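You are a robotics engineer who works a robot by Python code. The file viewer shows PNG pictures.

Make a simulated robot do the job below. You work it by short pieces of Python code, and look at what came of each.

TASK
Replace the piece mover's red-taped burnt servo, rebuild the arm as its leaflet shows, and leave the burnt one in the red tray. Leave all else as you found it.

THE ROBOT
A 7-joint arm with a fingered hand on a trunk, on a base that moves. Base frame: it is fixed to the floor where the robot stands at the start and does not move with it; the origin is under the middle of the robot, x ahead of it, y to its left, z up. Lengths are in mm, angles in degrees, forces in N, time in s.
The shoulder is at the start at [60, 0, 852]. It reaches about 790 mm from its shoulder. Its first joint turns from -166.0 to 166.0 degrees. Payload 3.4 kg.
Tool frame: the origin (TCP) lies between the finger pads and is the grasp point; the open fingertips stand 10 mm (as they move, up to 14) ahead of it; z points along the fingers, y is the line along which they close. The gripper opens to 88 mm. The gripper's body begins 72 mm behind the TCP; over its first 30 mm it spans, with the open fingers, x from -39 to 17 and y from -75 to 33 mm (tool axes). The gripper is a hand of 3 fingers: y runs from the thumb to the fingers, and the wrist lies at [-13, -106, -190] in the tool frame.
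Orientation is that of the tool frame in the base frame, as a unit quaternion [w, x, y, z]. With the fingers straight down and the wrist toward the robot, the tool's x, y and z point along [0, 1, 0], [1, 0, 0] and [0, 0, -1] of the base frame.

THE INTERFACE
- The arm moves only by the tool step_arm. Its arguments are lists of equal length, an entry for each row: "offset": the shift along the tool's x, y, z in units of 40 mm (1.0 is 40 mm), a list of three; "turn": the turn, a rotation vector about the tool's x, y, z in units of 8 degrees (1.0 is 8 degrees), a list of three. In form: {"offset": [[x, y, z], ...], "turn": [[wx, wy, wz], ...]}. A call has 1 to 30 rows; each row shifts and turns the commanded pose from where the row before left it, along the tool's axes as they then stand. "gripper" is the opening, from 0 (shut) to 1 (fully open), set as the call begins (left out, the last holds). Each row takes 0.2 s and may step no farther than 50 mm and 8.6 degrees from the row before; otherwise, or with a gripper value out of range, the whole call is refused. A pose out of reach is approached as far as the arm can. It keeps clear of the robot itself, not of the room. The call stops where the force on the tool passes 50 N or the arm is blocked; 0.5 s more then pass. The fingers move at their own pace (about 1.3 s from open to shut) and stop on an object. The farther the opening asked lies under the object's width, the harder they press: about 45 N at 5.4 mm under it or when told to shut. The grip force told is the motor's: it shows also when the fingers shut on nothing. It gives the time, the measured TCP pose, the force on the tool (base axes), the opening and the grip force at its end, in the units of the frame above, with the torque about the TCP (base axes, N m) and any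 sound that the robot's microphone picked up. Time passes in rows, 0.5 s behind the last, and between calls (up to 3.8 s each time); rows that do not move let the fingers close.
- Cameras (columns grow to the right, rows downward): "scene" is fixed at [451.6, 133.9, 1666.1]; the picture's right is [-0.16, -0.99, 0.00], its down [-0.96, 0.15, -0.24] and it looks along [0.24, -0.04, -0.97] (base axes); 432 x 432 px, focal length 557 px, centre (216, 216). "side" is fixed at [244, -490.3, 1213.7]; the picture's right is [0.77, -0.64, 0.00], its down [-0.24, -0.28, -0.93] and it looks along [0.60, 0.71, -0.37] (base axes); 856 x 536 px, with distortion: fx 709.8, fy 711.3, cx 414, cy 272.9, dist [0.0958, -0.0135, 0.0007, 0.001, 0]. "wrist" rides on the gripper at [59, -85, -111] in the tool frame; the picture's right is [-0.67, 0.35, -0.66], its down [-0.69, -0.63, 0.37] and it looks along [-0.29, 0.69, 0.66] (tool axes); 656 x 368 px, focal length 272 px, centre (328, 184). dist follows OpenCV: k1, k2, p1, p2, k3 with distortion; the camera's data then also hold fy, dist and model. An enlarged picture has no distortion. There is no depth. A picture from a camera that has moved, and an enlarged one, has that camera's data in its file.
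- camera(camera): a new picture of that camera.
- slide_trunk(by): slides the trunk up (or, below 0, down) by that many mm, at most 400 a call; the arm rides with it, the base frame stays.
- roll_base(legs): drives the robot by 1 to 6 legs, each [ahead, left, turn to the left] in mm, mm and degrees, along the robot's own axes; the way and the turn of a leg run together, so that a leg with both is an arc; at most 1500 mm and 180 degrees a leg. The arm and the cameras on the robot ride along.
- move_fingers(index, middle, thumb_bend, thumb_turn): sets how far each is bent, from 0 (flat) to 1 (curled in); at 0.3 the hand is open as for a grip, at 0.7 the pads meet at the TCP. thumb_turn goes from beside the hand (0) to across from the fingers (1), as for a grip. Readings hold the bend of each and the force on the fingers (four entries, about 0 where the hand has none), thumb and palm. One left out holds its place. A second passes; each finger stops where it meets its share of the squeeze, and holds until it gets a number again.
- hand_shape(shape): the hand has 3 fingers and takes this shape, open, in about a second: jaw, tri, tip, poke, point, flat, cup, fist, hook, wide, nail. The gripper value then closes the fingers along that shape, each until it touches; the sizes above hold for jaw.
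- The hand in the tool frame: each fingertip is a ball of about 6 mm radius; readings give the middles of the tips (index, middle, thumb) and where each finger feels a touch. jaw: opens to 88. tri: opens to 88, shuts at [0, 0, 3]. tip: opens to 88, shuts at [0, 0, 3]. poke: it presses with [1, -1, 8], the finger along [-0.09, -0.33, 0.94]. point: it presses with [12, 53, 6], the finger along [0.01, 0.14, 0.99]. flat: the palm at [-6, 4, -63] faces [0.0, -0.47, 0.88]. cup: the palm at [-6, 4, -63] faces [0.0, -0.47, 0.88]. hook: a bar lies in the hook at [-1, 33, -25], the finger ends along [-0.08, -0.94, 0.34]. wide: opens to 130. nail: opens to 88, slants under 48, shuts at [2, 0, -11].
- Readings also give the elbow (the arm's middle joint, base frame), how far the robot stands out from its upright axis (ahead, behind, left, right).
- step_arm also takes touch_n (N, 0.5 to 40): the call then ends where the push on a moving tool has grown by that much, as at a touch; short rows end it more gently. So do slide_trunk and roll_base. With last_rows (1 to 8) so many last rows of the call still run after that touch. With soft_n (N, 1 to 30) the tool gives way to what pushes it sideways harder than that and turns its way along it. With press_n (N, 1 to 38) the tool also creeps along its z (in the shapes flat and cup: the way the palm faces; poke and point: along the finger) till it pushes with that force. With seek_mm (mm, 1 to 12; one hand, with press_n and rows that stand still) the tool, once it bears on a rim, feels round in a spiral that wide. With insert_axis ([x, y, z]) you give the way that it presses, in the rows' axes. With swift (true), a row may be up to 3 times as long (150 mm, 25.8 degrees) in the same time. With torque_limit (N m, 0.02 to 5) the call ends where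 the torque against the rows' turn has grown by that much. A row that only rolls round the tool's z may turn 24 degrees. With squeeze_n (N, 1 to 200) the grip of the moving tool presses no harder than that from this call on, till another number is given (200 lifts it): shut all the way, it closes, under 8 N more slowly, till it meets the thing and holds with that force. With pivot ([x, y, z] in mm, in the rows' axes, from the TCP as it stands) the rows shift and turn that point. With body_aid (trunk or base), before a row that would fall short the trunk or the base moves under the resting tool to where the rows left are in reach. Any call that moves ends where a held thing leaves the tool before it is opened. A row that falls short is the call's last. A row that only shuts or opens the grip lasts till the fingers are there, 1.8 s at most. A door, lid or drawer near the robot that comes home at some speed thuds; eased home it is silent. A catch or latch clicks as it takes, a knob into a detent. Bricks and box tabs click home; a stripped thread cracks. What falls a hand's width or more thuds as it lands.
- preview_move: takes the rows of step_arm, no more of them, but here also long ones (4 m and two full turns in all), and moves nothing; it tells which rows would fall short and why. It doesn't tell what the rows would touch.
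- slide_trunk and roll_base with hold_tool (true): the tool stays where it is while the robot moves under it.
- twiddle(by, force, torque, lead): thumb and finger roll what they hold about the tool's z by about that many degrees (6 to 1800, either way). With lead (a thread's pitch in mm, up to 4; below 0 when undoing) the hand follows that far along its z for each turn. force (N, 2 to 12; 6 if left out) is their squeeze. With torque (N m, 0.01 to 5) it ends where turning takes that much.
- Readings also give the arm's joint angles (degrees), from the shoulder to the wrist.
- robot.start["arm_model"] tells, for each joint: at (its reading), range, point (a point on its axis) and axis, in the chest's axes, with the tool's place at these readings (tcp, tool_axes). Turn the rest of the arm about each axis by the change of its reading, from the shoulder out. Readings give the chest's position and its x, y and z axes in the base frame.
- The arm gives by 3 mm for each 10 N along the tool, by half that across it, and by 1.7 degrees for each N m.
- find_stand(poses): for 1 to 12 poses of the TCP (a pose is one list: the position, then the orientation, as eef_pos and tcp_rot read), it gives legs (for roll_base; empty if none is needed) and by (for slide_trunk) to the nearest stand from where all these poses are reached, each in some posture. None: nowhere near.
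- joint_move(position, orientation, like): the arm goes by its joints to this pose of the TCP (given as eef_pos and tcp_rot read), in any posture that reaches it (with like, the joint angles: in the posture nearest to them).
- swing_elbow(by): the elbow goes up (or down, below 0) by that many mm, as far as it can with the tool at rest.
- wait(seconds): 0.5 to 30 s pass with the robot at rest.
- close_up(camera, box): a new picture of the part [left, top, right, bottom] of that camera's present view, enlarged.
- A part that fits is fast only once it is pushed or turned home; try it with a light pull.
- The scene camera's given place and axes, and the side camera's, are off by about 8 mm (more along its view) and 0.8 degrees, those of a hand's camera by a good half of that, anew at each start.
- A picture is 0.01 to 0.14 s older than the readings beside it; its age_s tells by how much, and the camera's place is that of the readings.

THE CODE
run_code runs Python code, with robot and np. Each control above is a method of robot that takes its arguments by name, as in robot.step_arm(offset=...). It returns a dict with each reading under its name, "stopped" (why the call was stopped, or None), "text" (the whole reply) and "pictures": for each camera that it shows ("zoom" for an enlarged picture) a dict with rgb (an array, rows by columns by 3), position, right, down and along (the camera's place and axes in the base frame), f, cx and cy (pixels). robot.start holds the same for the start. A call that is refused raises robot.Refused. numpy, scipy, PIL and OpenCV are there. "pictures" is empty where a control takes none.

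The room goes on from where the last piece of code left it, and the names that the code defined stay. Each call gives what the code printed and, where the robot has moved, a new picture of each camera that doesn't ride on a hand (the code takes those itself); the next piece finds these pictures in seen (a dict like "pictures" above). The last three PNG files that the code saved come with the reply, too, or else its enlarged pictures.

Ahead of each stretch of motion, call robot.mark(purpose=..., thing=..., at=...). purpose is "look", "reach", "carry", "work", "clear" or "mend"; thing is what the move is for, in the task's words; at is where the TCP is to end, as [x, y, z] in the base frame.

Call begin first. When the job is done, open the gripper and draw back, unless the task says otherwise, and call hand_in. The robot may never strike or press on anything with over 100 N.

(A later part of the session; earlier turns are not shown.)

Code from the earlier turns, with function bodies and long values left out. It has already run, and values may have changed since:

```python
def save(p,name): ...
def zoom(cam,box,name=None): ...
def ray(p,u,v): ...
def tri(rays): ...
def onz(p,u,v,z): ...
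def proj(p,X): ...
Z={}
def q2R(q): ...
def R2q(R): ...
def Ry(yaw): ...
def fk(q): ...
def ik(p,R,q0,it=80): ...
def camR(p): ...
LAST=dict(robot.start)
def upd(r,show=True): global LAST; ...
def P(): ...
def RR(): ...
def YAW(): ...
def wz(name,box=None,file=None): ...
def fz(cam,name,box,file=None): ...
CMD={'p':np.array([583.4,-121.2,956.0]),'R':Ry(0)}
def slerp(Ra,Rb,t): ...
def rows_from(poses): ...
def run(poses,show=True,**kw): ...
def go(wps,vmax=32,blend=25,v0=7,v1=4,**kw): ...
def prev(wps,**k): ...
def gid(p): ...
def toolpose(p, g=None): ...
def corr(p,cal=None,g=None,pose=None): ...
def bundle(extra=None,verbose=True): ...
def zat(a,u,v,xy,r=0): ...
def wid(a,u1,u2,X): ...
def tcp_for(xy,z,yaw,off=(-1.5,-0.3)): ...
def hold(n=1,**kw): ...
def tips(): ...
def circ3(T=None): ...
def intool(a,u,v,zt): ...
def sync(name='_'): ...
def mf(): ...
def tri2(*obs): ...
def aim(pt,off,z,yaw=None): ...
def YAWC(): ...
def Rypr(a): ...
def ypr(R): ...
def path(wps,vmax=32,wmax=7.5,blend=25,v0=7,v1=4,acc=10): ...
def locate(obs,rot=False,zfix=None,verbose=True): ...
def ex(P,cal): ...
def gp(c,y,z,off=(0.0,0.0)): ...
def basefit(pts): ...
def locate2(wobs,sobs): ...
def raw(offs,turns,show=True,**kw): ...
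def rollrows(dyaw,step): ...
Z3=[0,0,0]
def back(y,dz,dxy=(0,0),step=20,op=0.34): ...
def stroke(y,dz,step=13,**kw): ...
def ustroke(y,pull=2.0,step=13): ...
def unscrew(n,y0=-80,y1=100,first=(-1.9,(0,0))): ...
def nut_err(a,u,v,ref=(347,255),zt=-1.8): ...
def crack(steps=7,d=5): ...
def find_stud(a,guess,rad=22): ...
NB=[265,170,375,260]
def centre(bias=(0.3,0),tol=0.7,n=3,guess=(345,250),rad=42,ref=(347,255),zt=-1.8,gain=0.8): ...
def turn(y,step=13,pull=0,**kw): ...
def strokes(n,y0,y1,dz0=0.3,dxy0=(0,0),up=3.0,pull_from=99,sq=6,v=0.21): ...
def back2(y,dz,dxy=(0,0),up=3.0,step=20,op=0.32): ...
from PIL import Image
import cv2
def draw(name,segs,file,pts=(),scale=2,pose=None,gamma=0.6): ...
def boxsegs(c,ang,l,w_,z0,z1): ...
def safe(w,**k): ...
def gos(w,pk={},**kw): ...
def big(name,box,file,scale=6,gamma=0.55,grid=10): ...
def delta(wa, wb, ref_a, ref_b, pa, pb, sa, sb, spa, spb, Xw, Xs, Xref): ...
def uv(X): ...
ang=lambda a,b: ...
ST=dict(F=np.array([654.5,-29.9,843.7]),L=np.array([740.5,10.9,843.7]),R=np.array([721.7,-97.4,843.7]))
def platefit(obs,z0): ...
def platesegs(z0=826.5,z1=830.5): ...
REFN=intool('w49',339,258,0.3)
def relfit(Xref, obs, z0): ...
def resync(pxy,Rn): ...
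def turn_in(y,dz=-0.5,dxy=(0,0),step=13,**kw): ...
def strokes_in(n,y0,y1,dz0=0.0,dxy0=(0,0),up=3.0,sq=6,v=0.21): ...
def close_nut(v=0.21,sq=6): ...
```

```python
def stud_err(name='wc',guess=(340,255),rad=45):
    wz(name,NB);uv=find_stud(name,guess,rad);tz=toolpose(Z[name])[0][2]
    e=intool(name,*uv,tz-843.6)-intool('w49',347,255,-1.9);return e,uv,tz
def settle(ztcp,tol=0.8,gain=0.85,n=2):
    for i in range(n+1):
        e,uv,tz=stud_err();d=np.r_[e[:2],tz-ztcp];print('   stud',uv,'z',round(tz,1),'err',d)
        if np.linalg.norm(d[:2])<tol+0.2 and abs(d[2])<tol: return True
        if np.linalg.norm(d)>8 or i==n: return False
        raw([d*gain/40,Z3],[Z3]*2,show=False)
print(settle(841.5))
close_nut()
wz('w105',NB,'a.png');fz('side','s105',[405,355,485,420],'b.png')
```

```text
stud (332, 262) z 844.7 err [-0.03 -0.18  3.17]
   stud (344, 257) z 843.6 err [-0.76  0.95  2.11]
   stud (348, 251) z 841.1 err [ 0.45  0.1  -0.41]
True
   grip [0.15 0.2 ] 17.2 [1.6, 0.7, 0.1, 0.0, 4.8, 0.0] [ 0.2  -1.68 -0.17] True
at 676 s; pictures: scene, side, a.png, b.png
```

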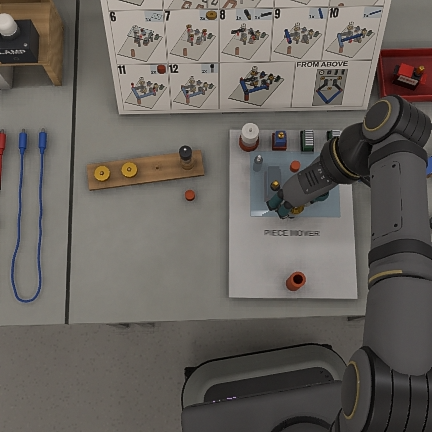

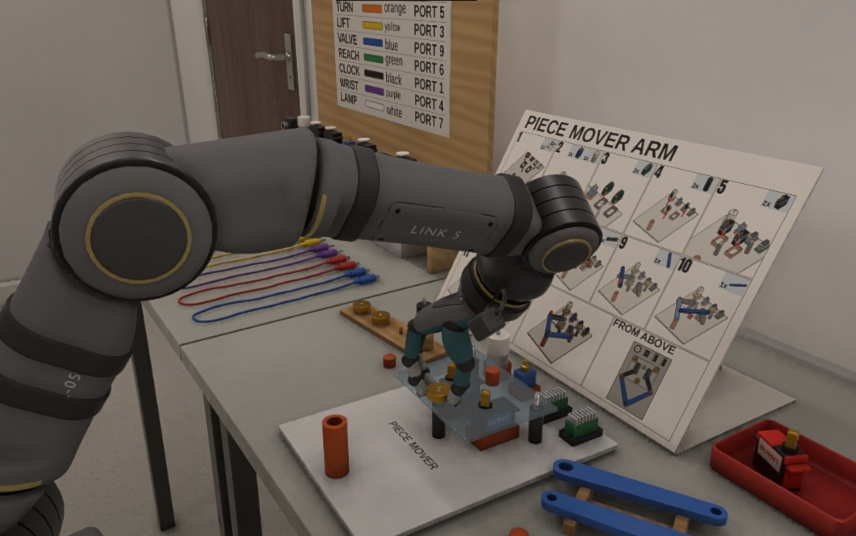

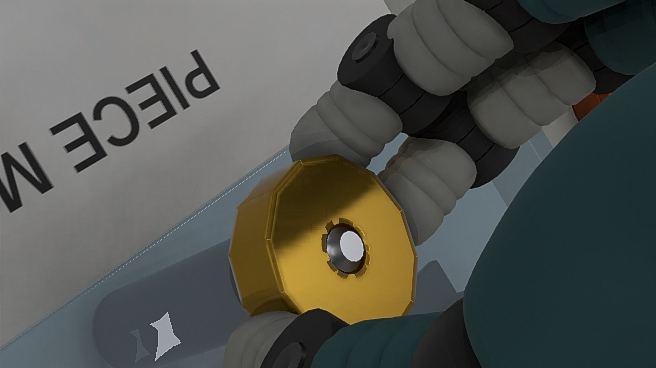

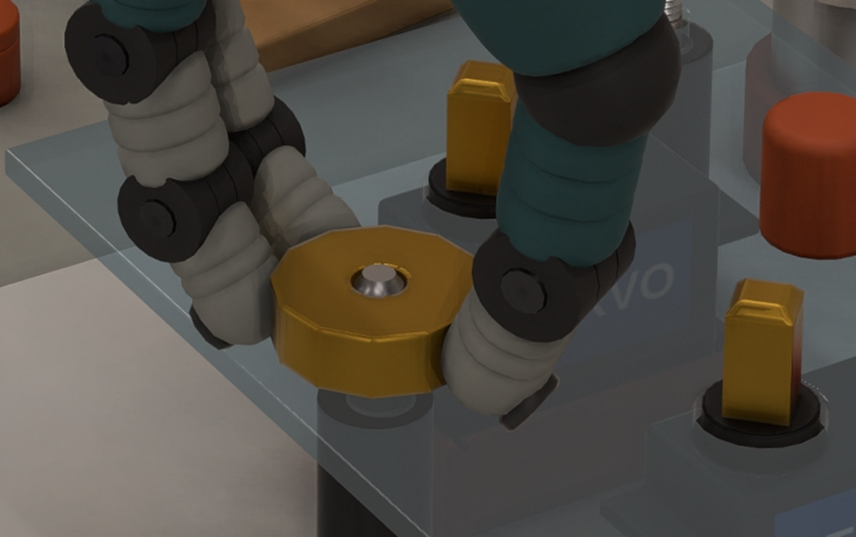

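```python
robot.mark(purpose='work',thing='thumb nut',at=[float(CMD['p'][0]),float(CMD['p'][1]),841.5])
turn_in(-80,0,(0,-0.3))
wz('w106',NB,'a.png');fz('side','s106',[405,355,485,420],'b.png')
```

```text
t=679.2 p [654.5 -29.1 840.9] yaw -80.36 zax [ 0.36 -0.2 ] F [-1.3, 0.8, -0.3] T [0.0, 0.01, 0.02] w 22.4 ff 6.2 stop: None
   end [-0.71  0.4 ] 17.4 [2.8, 2.1, 0.0, 0.0, 5.2, 0.0] [-1.7  -0.14 -0.1 ]
at 679 s; pictures: scene, side, a.png, b.png
```

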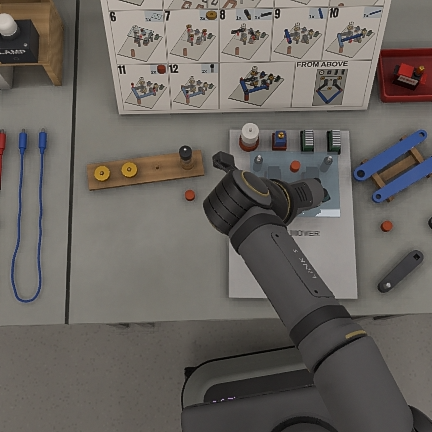

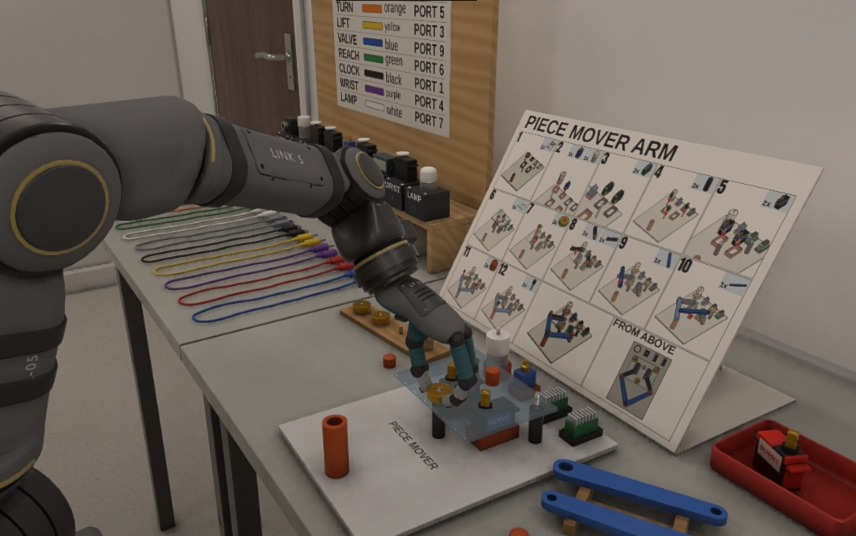

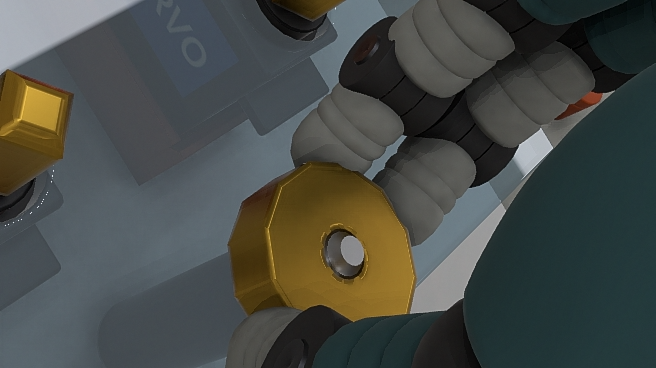

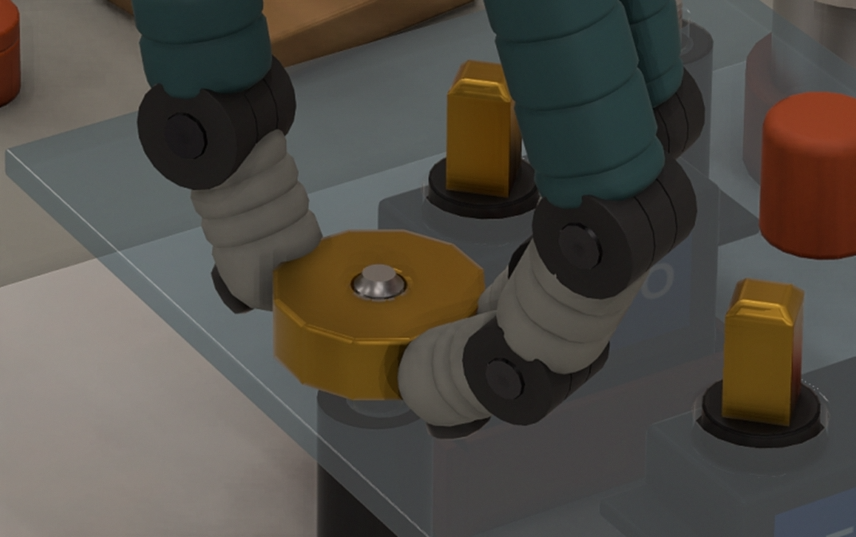

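```python
back2(100,0.3,(0,0),up=0,op=0.33)
print(settle(841.2,tol=0.9))
ok=close_nut(0.165,20)
wz('w107',NB,'c.png')
if ok:
    turn_in(-80,0,step=10,torque_limit=0.16)
    print(LAST['text'][-400:])
wz('w108',NB,'a.png');fz('side','s108',[405,355,485,420],'b.png')
```

```text
stud (351, 252) z 841.1 err [-0.03  0.35 -0.08]
True
   grip [0.04 0.81] 16.3 [5.3, 6.8, 0.1, 0.0, 12.4, 0.1] [ 0.12 -0.46 -0.11] True
t=689.1 p [652.9 -30.9 841.5] yaw -80.36 zax [ 0.35 -0.09] F [0.3, 0.9, -0.5] T [-0.03, 0.0, 0.04] w 17.8 ff 13.7 stop: None
   end [-0.37  0.73] 16.2 [6.8, 7.0, 0.1, 0.0, 13.5, 0.0] [-0.46  1.57  0.06]
7]]
joint angles: [47.9, 12.0, 63.4, 104.7, -48.8, 79.5, 109.4]
elbow: [333.4, -23.4, 1108.7]
joints allow a turn about the tool's z of: [70.0, -230.0]
trunk travel left (down, up): [-325.0, 265.0]
robot x, y, heading: [202.3, 13.4, 0.1]
stands out: [508.0, 252.0, 245.0, 245.0]
chest position: [204.0, 11.8, 852.5]
chest axes: [[1.0, 0.0001, 0.0003], [-0.0001, 1.0, -0.0007], [-0.0003, 0.0007, 1.0]]
at 689 s; pictures: scene, side, c.png, a.png, b.png
```

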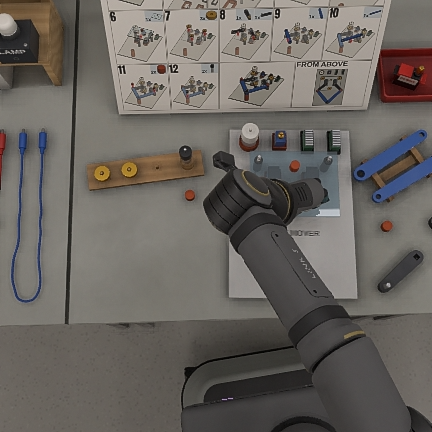

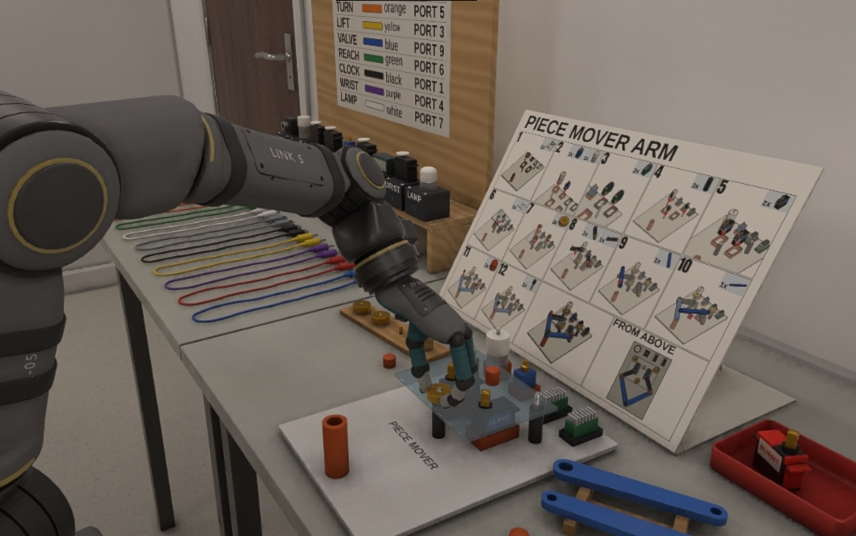

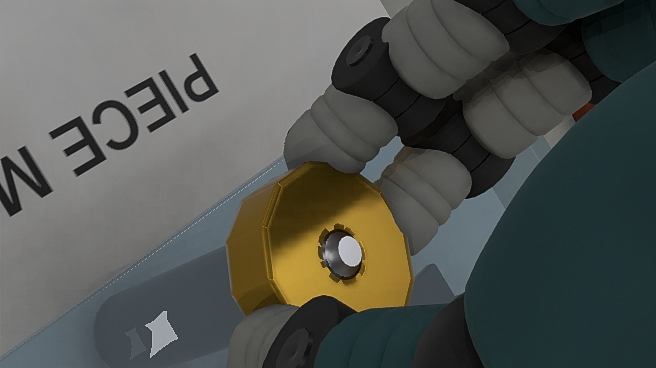

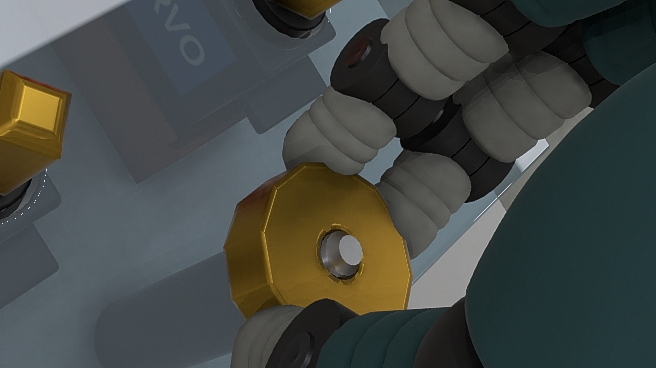

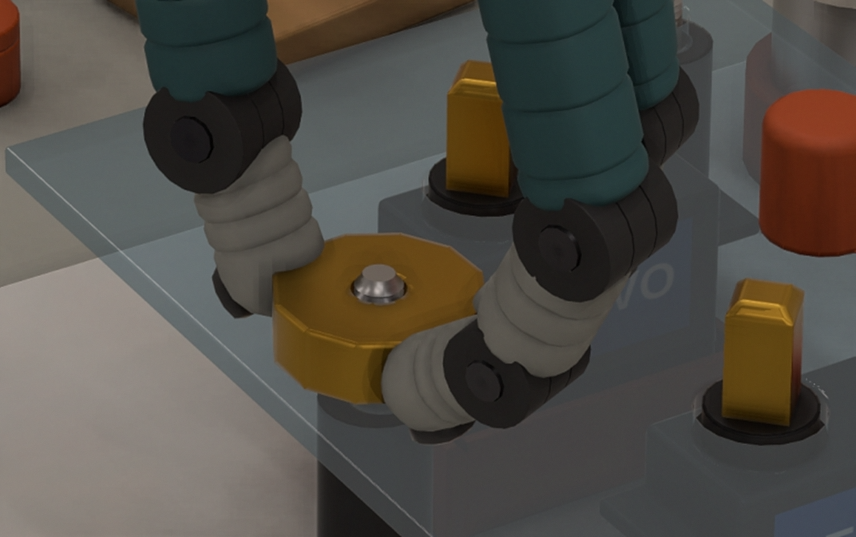

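```python
prev([(CMD['p'],-135)])
turn_in(-135,0,step=8,torque_limit=0.14)
print(LAST['text'][:700])
wz('w109',NB,'a.png');fz('side','s109',[405,355,485,420],'b.png')
```

```text
every row is in reach
fingertips at the last pose, as now bent (base frame): [[649.0, -46.0, 838.0], [638.0, -34.0, 838.0], [665.0, -19.0, 839.0]]
t=691.6 p [653.8 -30.9 842.1] yaw -135.28 zax [-0.09 -0.21] F [1.0, -1.5, -0.4] T [0.0, 0.02, 0.08] w 16.6 ff 19.6 stop: None
   end [-0.46  0.86] 16.1 [11.7, 9.1, 0.0, 0.0, 17.5, 0.0] [1.57 0.13 0.23]
clock: 691.6
eef_pos: [653.8, -30.9, 842.1]
tcp_rot: [0.002, 0.923, -0.385, 0.0]
contact_force: [1.0, -1.5, -0.4]
mean force: [1.57, 0.13, 0.23]
torque: [0.0, 0.02, 0.08]
gripper_width: 16.6
finger_force: 19.6
shape: tri
bend: [0.62, 0.62, 0.61, 1.0]
finger forces: [11.7, 9.1, 0.0, 0.0, 17.5, 0.0]
fingertips: [[7.2, 15.0, 3.0], [-8.3, 14.9, 2.4], [-1.1, -15.2, 2.0]]
touch: [[5.2, 12.4, 2.8], [-5.8, 12.2, 2.7], [0.1, -11.5, 1.8]]
joint angles: [23.3, 32.5, 42.3, 76.3, -38.6, 112.4, 151.9]
elbow: [422.1, -32.6, 1060.2]
joints allow a turn about the tool's z of: [20.0, -280.0]
trunk travel left (down, up): [-325.0, 265.0]
robot x, y, heading: [202.3, 13.4, 0.1]
stands out: [583.0, 252.0, 245.0,
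at 692 s; pictures: scene, side, a.png, b.png
```

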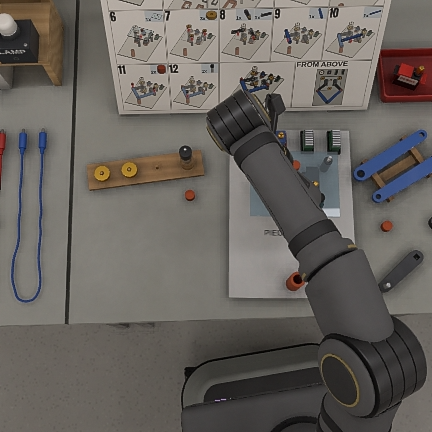

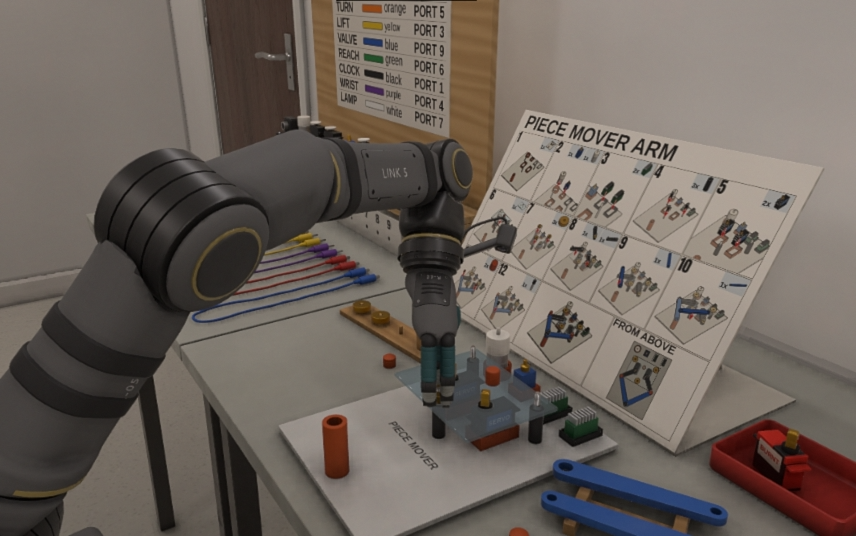

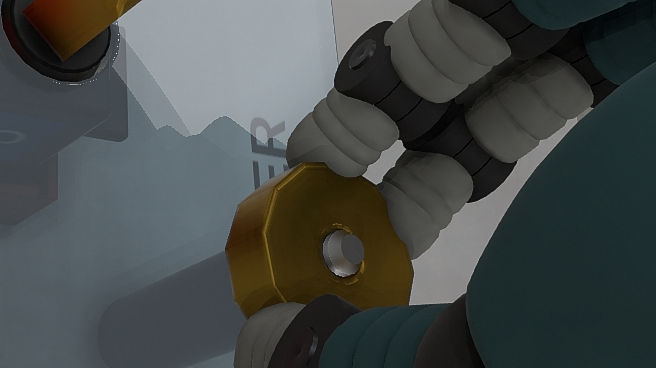

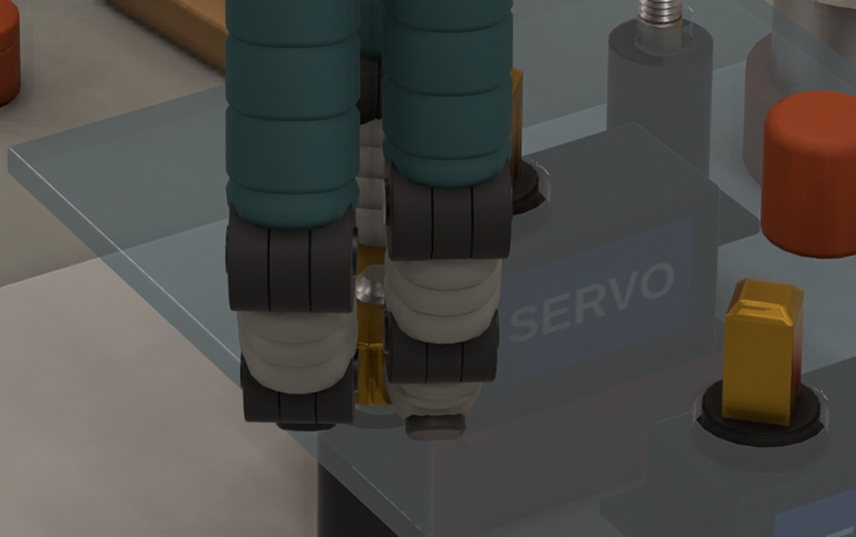

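```python
back2(-15,0,(0,0),up=0,op=0.33)
print(settle(841.2,tol=0.9))
ok=close_nut(0.165,20)
wz('w110',NB,'c.png')
if ok:
    turn_in(-125,0,step=8,torque_limit=0.17)
    print(LAST['text'][:900])
wz('w111',NB,'a.png');fz('side','s111',[405,355,485,420],'b.png')
```

```text
stud (348, 254) z 841.7 err [-0.08  0.24  0.51]
True
   grip [-0.88 -0.32] 16.1 [9.5, 9.6, 0.1, 0.1, 18.3, 0.1] [-0.24  0.65  0.4 ] True
t=700.0 p [654.1 -31.3 841.7] yaw -92.86 zax [ 0.34 -0.12] F [1.1, 0.5, -0.2] T [0.04, -0.05, 0.12] w 16.2 ff 18.5 stop: stopped in row 11: the torque grew by the amount asked; the commanded pose is now the measured one
STOPPED stopped in row 11: the torque grew by the amount asked; the commanded pose is now the measured one
   end [-2.11 -0.31] 15.6 [12.6, 8.8, 0.1, 0.1, 18.8, 0.0] [ 1.1  0.5 -0.2]
clock: 700.0
eef_pos: [654.1, -31.3, 841.7]
tcp_rot: [0.001, 1.0, -0.025, 0.003]
contact_force: [1.1, 0.5, -0.2]
torque: [0.04, -0.05, 0.12]
gripper_width: 16.2
finger_force: 18.5
shape: tri
bend: [0.64, 0.63, 0.61, 1.0]
finger forces: [12.6, 8.8, 0.1, 0.1, 18.8, 0.0]
fingertips: [[8.1, 11.5, 2.6], [-7.6, 14.3, 3.2], [-1.4, -15.9, 1.9]]
touch: [[5.8, 9.9, 3.3], [-6.4, 10.8, 2.3], [0.0, -13.4, 1.9]]
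joint angles: [28.7, 14.7, 44.1, 98.3, -45.3, 86.9, 117.7]
elbow: [351.8, -11.7, 1096.3]
joints allow a turn about the tool's z of: [60.0, -240.0]
trunk travel left (down, up): [-325.0, 265.0]
robot x, y, heading: [202.3, 13.4, 0.1]
stands out: [533.0, 252.0, 245.0, 245.0]
chest position: [204.2, 11.8, 852.0]
chest axes: [[1.0, 0.0001, 0.0001], [-0.0001, 1.0, -0.0007], [-0.0001, 0.0007, 1.0]]
stopped in row 11: the torque grew by the amount asked; the commanded pose is now the measured one
at 700 s; pictures: scene, side, c.png, a.png, b.png
```

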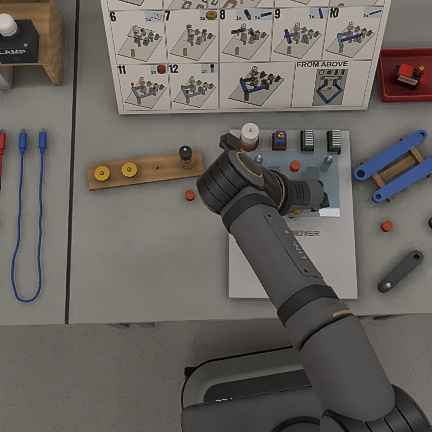

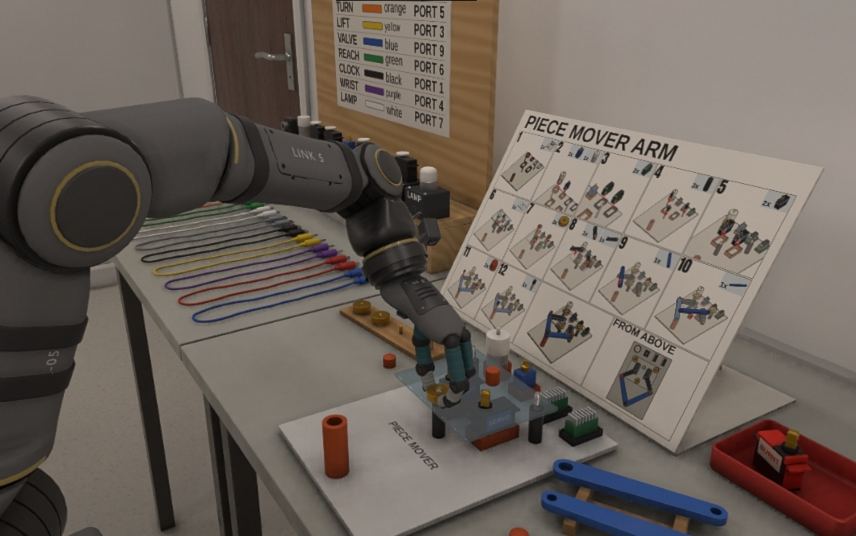

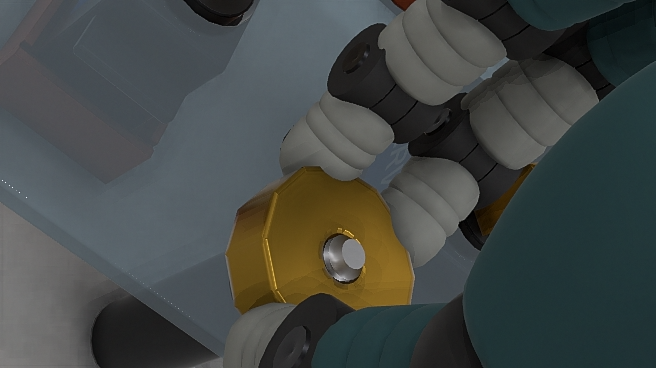

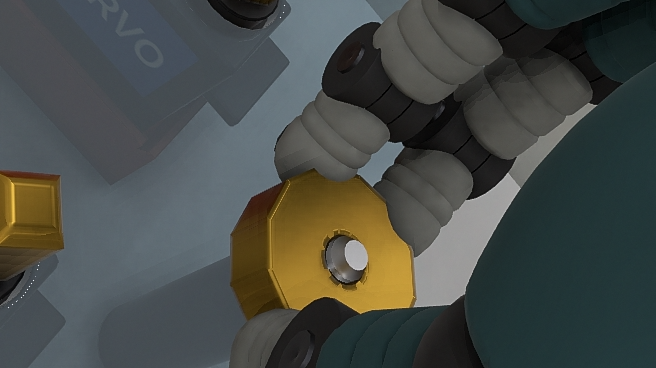

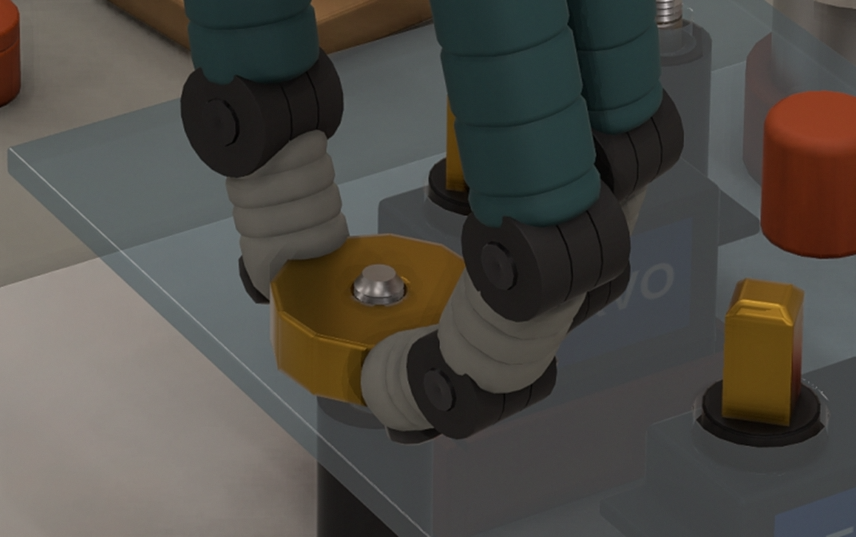

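```python
keys=[k for k in Z if k[0]=='w' and k[1:].isdigit() and 35<=int(k[1:])<=70]
print(keys)
ims=[]
for k in keys+['w110','w111']:
    im=Z[k]['rgb'][170:350,220:440].copy();cv2.putText(im,k,(3,15),0,0.5,(255,255,255),1);ims.append(im)
while len(ims)%7: ims.append(ims[0]*0)
Image.fromarray(np.vstack([np.hstack(ims[i:i+7]) for i in range(0,len(ims),7)])).save('a.png')
```

```text
['w35', 'w36', 'w37', 'w38', 'w39', 'w40', 'w41', 'w42', 'w43', 'w44', 'w45', 'w46', 'w47', 'w48', 'w49', 'w50', 'w51', 'w52', 'w53', 'w54', 'w55', 'w56', 'w57', 'w58', 'w59', 'w60', 'w61', 'w62', 'w63', 'w64', 'w65', 'w66', 'w67', 'w68', 'w69', 'w70']
at 700 s; pictures: a.png
```

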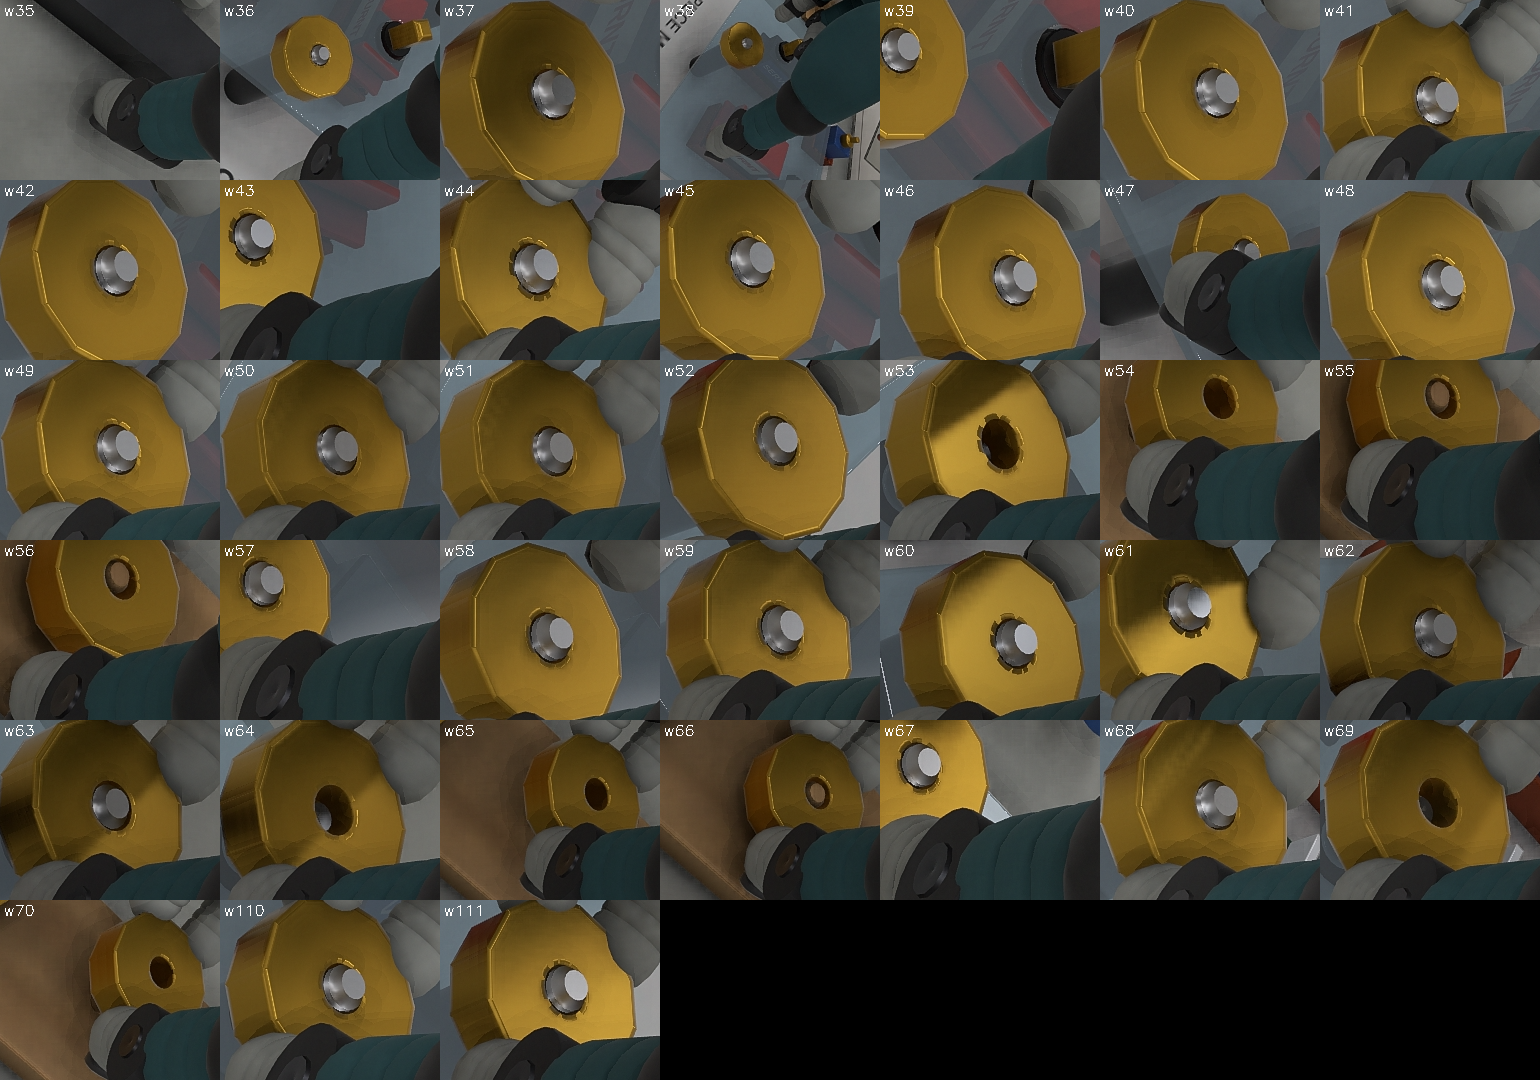

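```python
ims=[]
for k,g in (('w40',(347,258)),('w42',(347,258)),('w58',(341,264)),('w49',(347,255)),('w110',(353,254)),('w111',(356,255))):
    u,v=find_stud(k,g,15);im=cv2.resize(Z[k]['rgb'][v-32:v+40,u-42:u+26],None,fx=7,fy=7,interpolation=cv2.INTER_CUBIC);cv2.putText(im,k,(3,20),0,0.7,(255,255,255),2)
    for i in range(0,68,5): cv2.line(im,(i*7,490),(i*7,504),(0,255,0),1)
    ims.append(im)
Image.fromarray(np.vstack([np.hstack(ims[:3]),np.hstack(ims[3:])])).save('a.png')
```

```text
at 700 s; pictures: a.png
```

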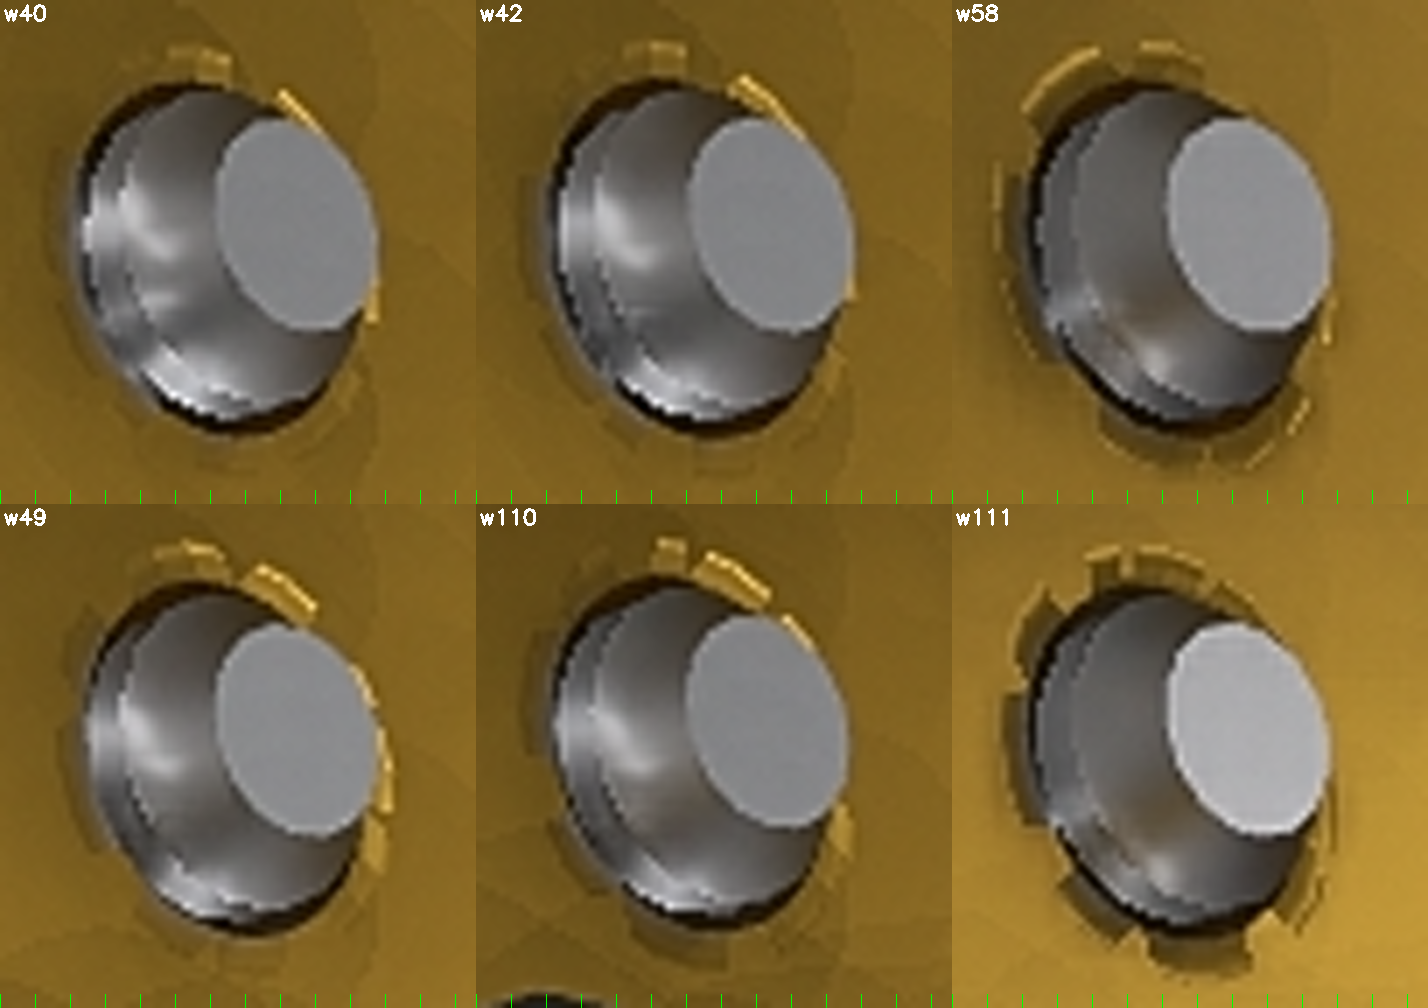

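```python
sync();pc=CMD['p'].copy()
robot.mark(purpose='clear',thing='thumb nut',at=[float(pc[0]),float(pc[1]),875.])
hold(2,gripper=0.34)
N2=np.array([767.4,216.6,800.0])
robot.mark(purpose='reach',thing='thumb nut',at=[float(a) for a in N2])
gos([((pc[0],pc[1],878),YAWC()),((715,160,885),-25),(np.r_[N2[:2],860],0),(N2+[0,0,0.8],0)],pk=dict(blend=25),gripper=0.35)
wz('w112',NB,'a.png')
fz('side','s112',[415,335,575,435],'b.png')
print(toolpose(Z['w112'])[0])
```

```text
t=701.3 p [653.8 -31.  841.6] yaw -93.09 zax [ 0.34 -0.24] F [0.0, -0.7, 0.0] T [0.03, 0.02, 0.02] w 29.3 ff 0.1 stop: None
t=705.5 p [768.8 216.5 799.2] yaw -0.49 zax [ 0.16 -0.16] F [-0.2, -0.6, 0.6] T [-0.03, -0.02, 0.04] w 30.4 ff 0.1 stop: None
[769.14 216.6  799.46]
at 706 s; pictures: scene, side, a.png, b.png
```

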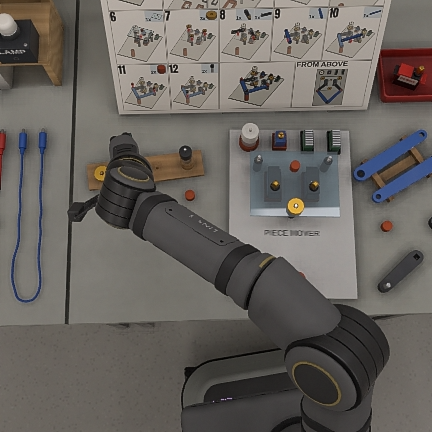

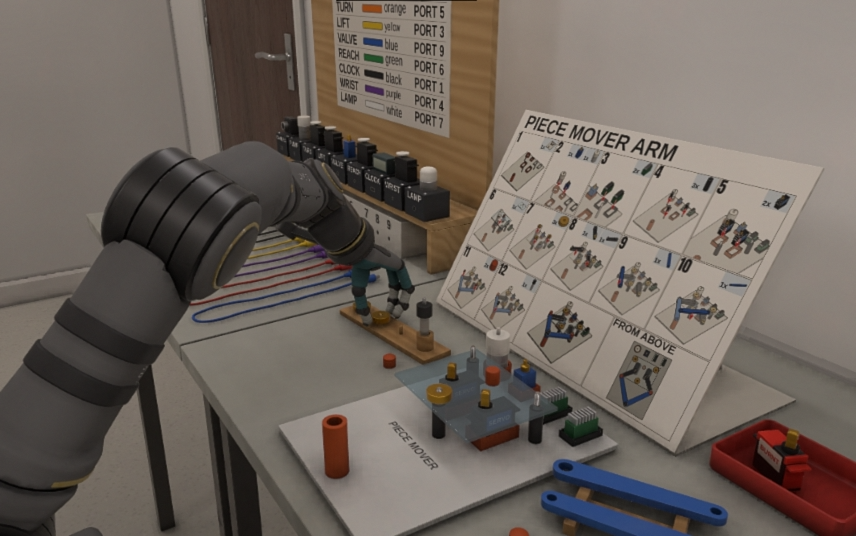

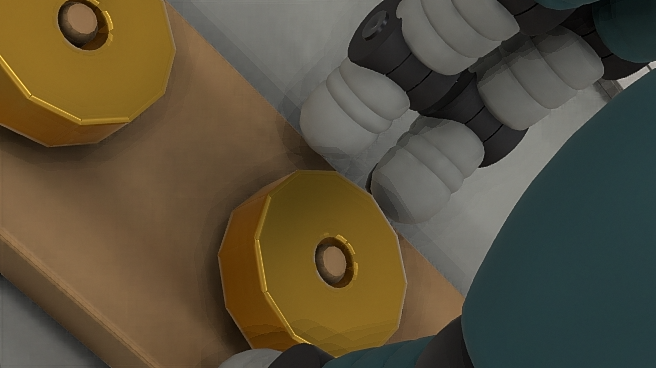

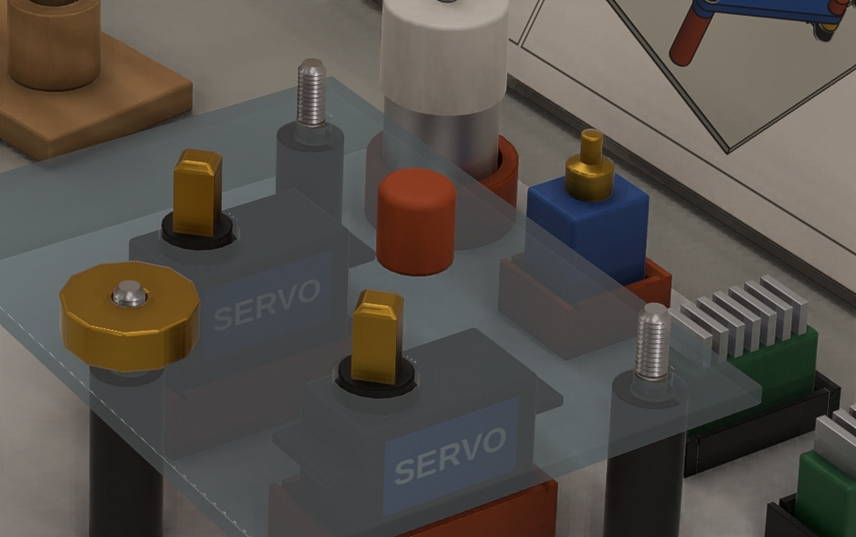

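```python
e=intool('w112',336,261,-0.2)-REFN;print(e)
raw([np.r_[e[:2],0.2]*0.8/40],[Z3],show=False)
close_nut(0.21,6)
wz('w113',NB,'a.png')
def prevseq(ws):
    pp=[];keep=dict(CMD)
    off,tr=rows_from([(np.array(p,float),Ry(y)) for p,y in ws]);print(robot.preview_move(offset=off,turn=tr)['text'])
pc=CMD['p'].copy()
for k in 'LR':
  for y0,y1 in ((120,-120),(110,-130),(105,-105)):
    print(k,y0,y1);s=np.r_[ST[k][:2],843]
    prevseq([(np.r_[pc[:2],880],0),(np.r_[s[:2],880],y0/2),(np.r_[s[:2],880],y0),(s,y0),(s,y0/2),(s,0),(s,y1/2),(s,y1)])
```

```text
[ 0.48 -1.09 -0.5 ]
   grip [1.05 0.56] 17.4 [2.3, 2.5, 0.0, 0.0, 4.5, 0.0] [-0.13  0.27  0.13] True
L 120 -120
would fall short: row 3, 4 (row 3: joint 6 at its end (1 is at the shoulder); short by 0.0 mm and 11.0 degrees; another posture of the arm reaches the last pose; with body_aid the robot looks for a place from which the rows are in reach)
fingertips at the last pose, as now bent (base frame): [[739.0, -7.0, 839.0], [726.0, 1.0, 839.0], [749.0, 26.0, 840.0]]
L 110 -130
would fall short: row 8 (row 8: joint 6 at its end (1 is at the shoulder); short by 1.0 mm and 4.0 degrees; the last pose is in reach with the trunk moved by 50.0 mm; with body_aid the robot looks for a place from which the rows are in reach)
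fingertips at the last pose, as now bent (base frame): [[736.0, -6.0, 839.0], [725.0, 4.0, 839.0], [751.0, 24.0, 840.0]]
L 105 -105
every row is in reach
fingertips at the last pose, as now bent (base frame): [[744.0, -6.0, 839.0], [729.0, -2.0, 839.0], [745.0, 28.0, 840.0]]
R 120 -120
would fall short: row 3, 4, 5 (row 3: joint 6 at its end (1 is at the shoulder); short by 0.0 mm and 22.0 degrees; another posture of the arm reaches the last pose; with body_aid the robot looks for a place from which the rows are in reach)
fingertips at the last pose, as now bent (base frame): [[720.0, -115.0, 839.0], [707.0, -107.0, 839.0], [730.0, -82.0, 840.0]]
R 110 -130
would fall short: row 3 (row 3: joint 6 at its end (1 is at the shoulder); short by 0.0 mm and 11.0 degrees; another posture of the arm reaches the last pose; with body_aid the robot looks for a place from which the rows are in reach)
fingertips at the last pose, as now bent (base frame): [[717.0, -114.0, 839.0], [705.0, -105.0, 839.0], [732.0, -84.0, 840.0]]
R 105 -105
would fall short: row 3 (row 3: joint 6 at its end (1 is at the shoulder); short by 0.0 mm and 7.0 degrees; another posture of the arm reaches the last pose; with body_aid the robot looks for a place from which the rows are in reach)
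fingertips at the last pose, as now bent (base frame): [[725.0, -114.0, 839.0], [710.0, -110.0, 839.0], [726.0, -80.0, 840.0]]
at 707 s; pictures: scene, side, a.png
```

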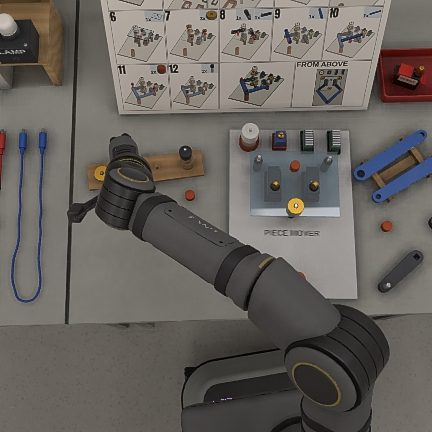

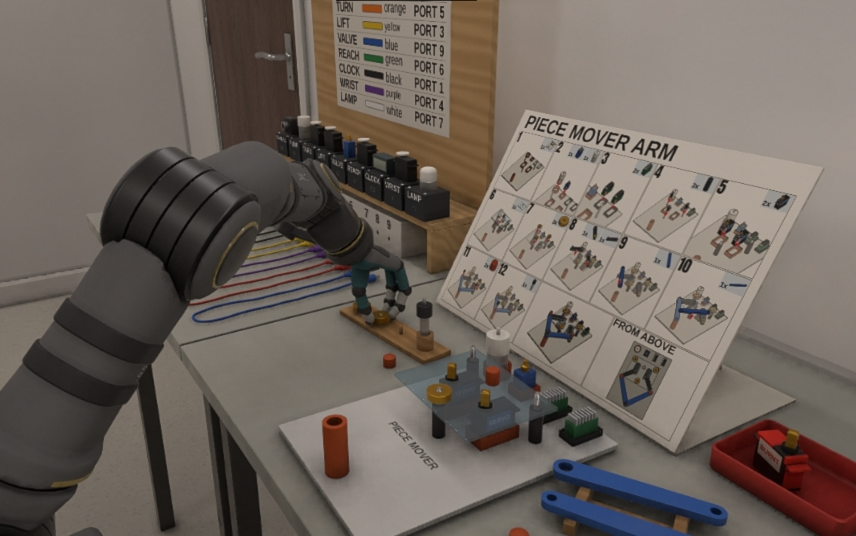

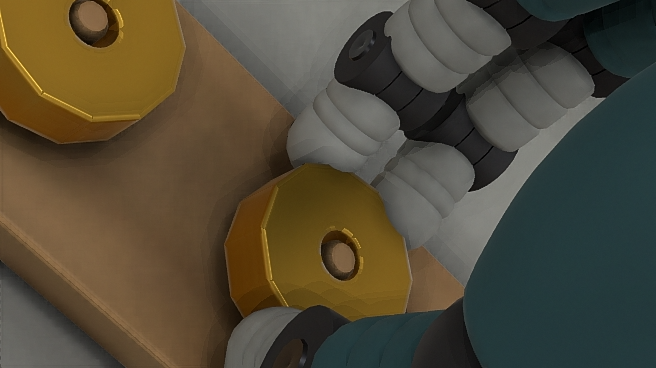

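```python
TL=tcp_for(ST['L'],856.5,100,off=(-0.6,0.6));print(TL)
robot.mark(purpose='carry',thing='thumb nut',at=[float(TL[0]),float(TL[1]),845.])
pc=CMD['p'].copy()
gos([((pc[0],pc[1],850),0),((735,160,882),20),(np.r_[TL[:2],882],100),(TL,100)],pk=dict(blend=20,acc=7))
tips()
wz('w114',NB);fz('side','s114',[433,315,513,380])
Image.fromarray(big('w114',[140,150,440,368],None,3)).save('a.png')
Image.fromarray(big('s114',[200,100,600,500],None,2,grid=20)).save('b.png')
```

```text
[740.01  10.2  856.5 ]
t=711.9 p [740.3   9.  854.9] yaw 99.52 zax [ 0.03 -0.34] F [-0.6, 0.2, -0.4] T [-0.01, 0.0, -0.01] w 19.6 ff 6.0 stop: None
tips [[6.4, 15.6, 2.8], [-6.9, 16.0, 3.5], [-0.6, -17.4, 3.5]] ff [2.4, 2.8, 0.0, 0.1, 4.6, 0.1]
at 712 s; pictures: scene, side, a.png, b.png
```

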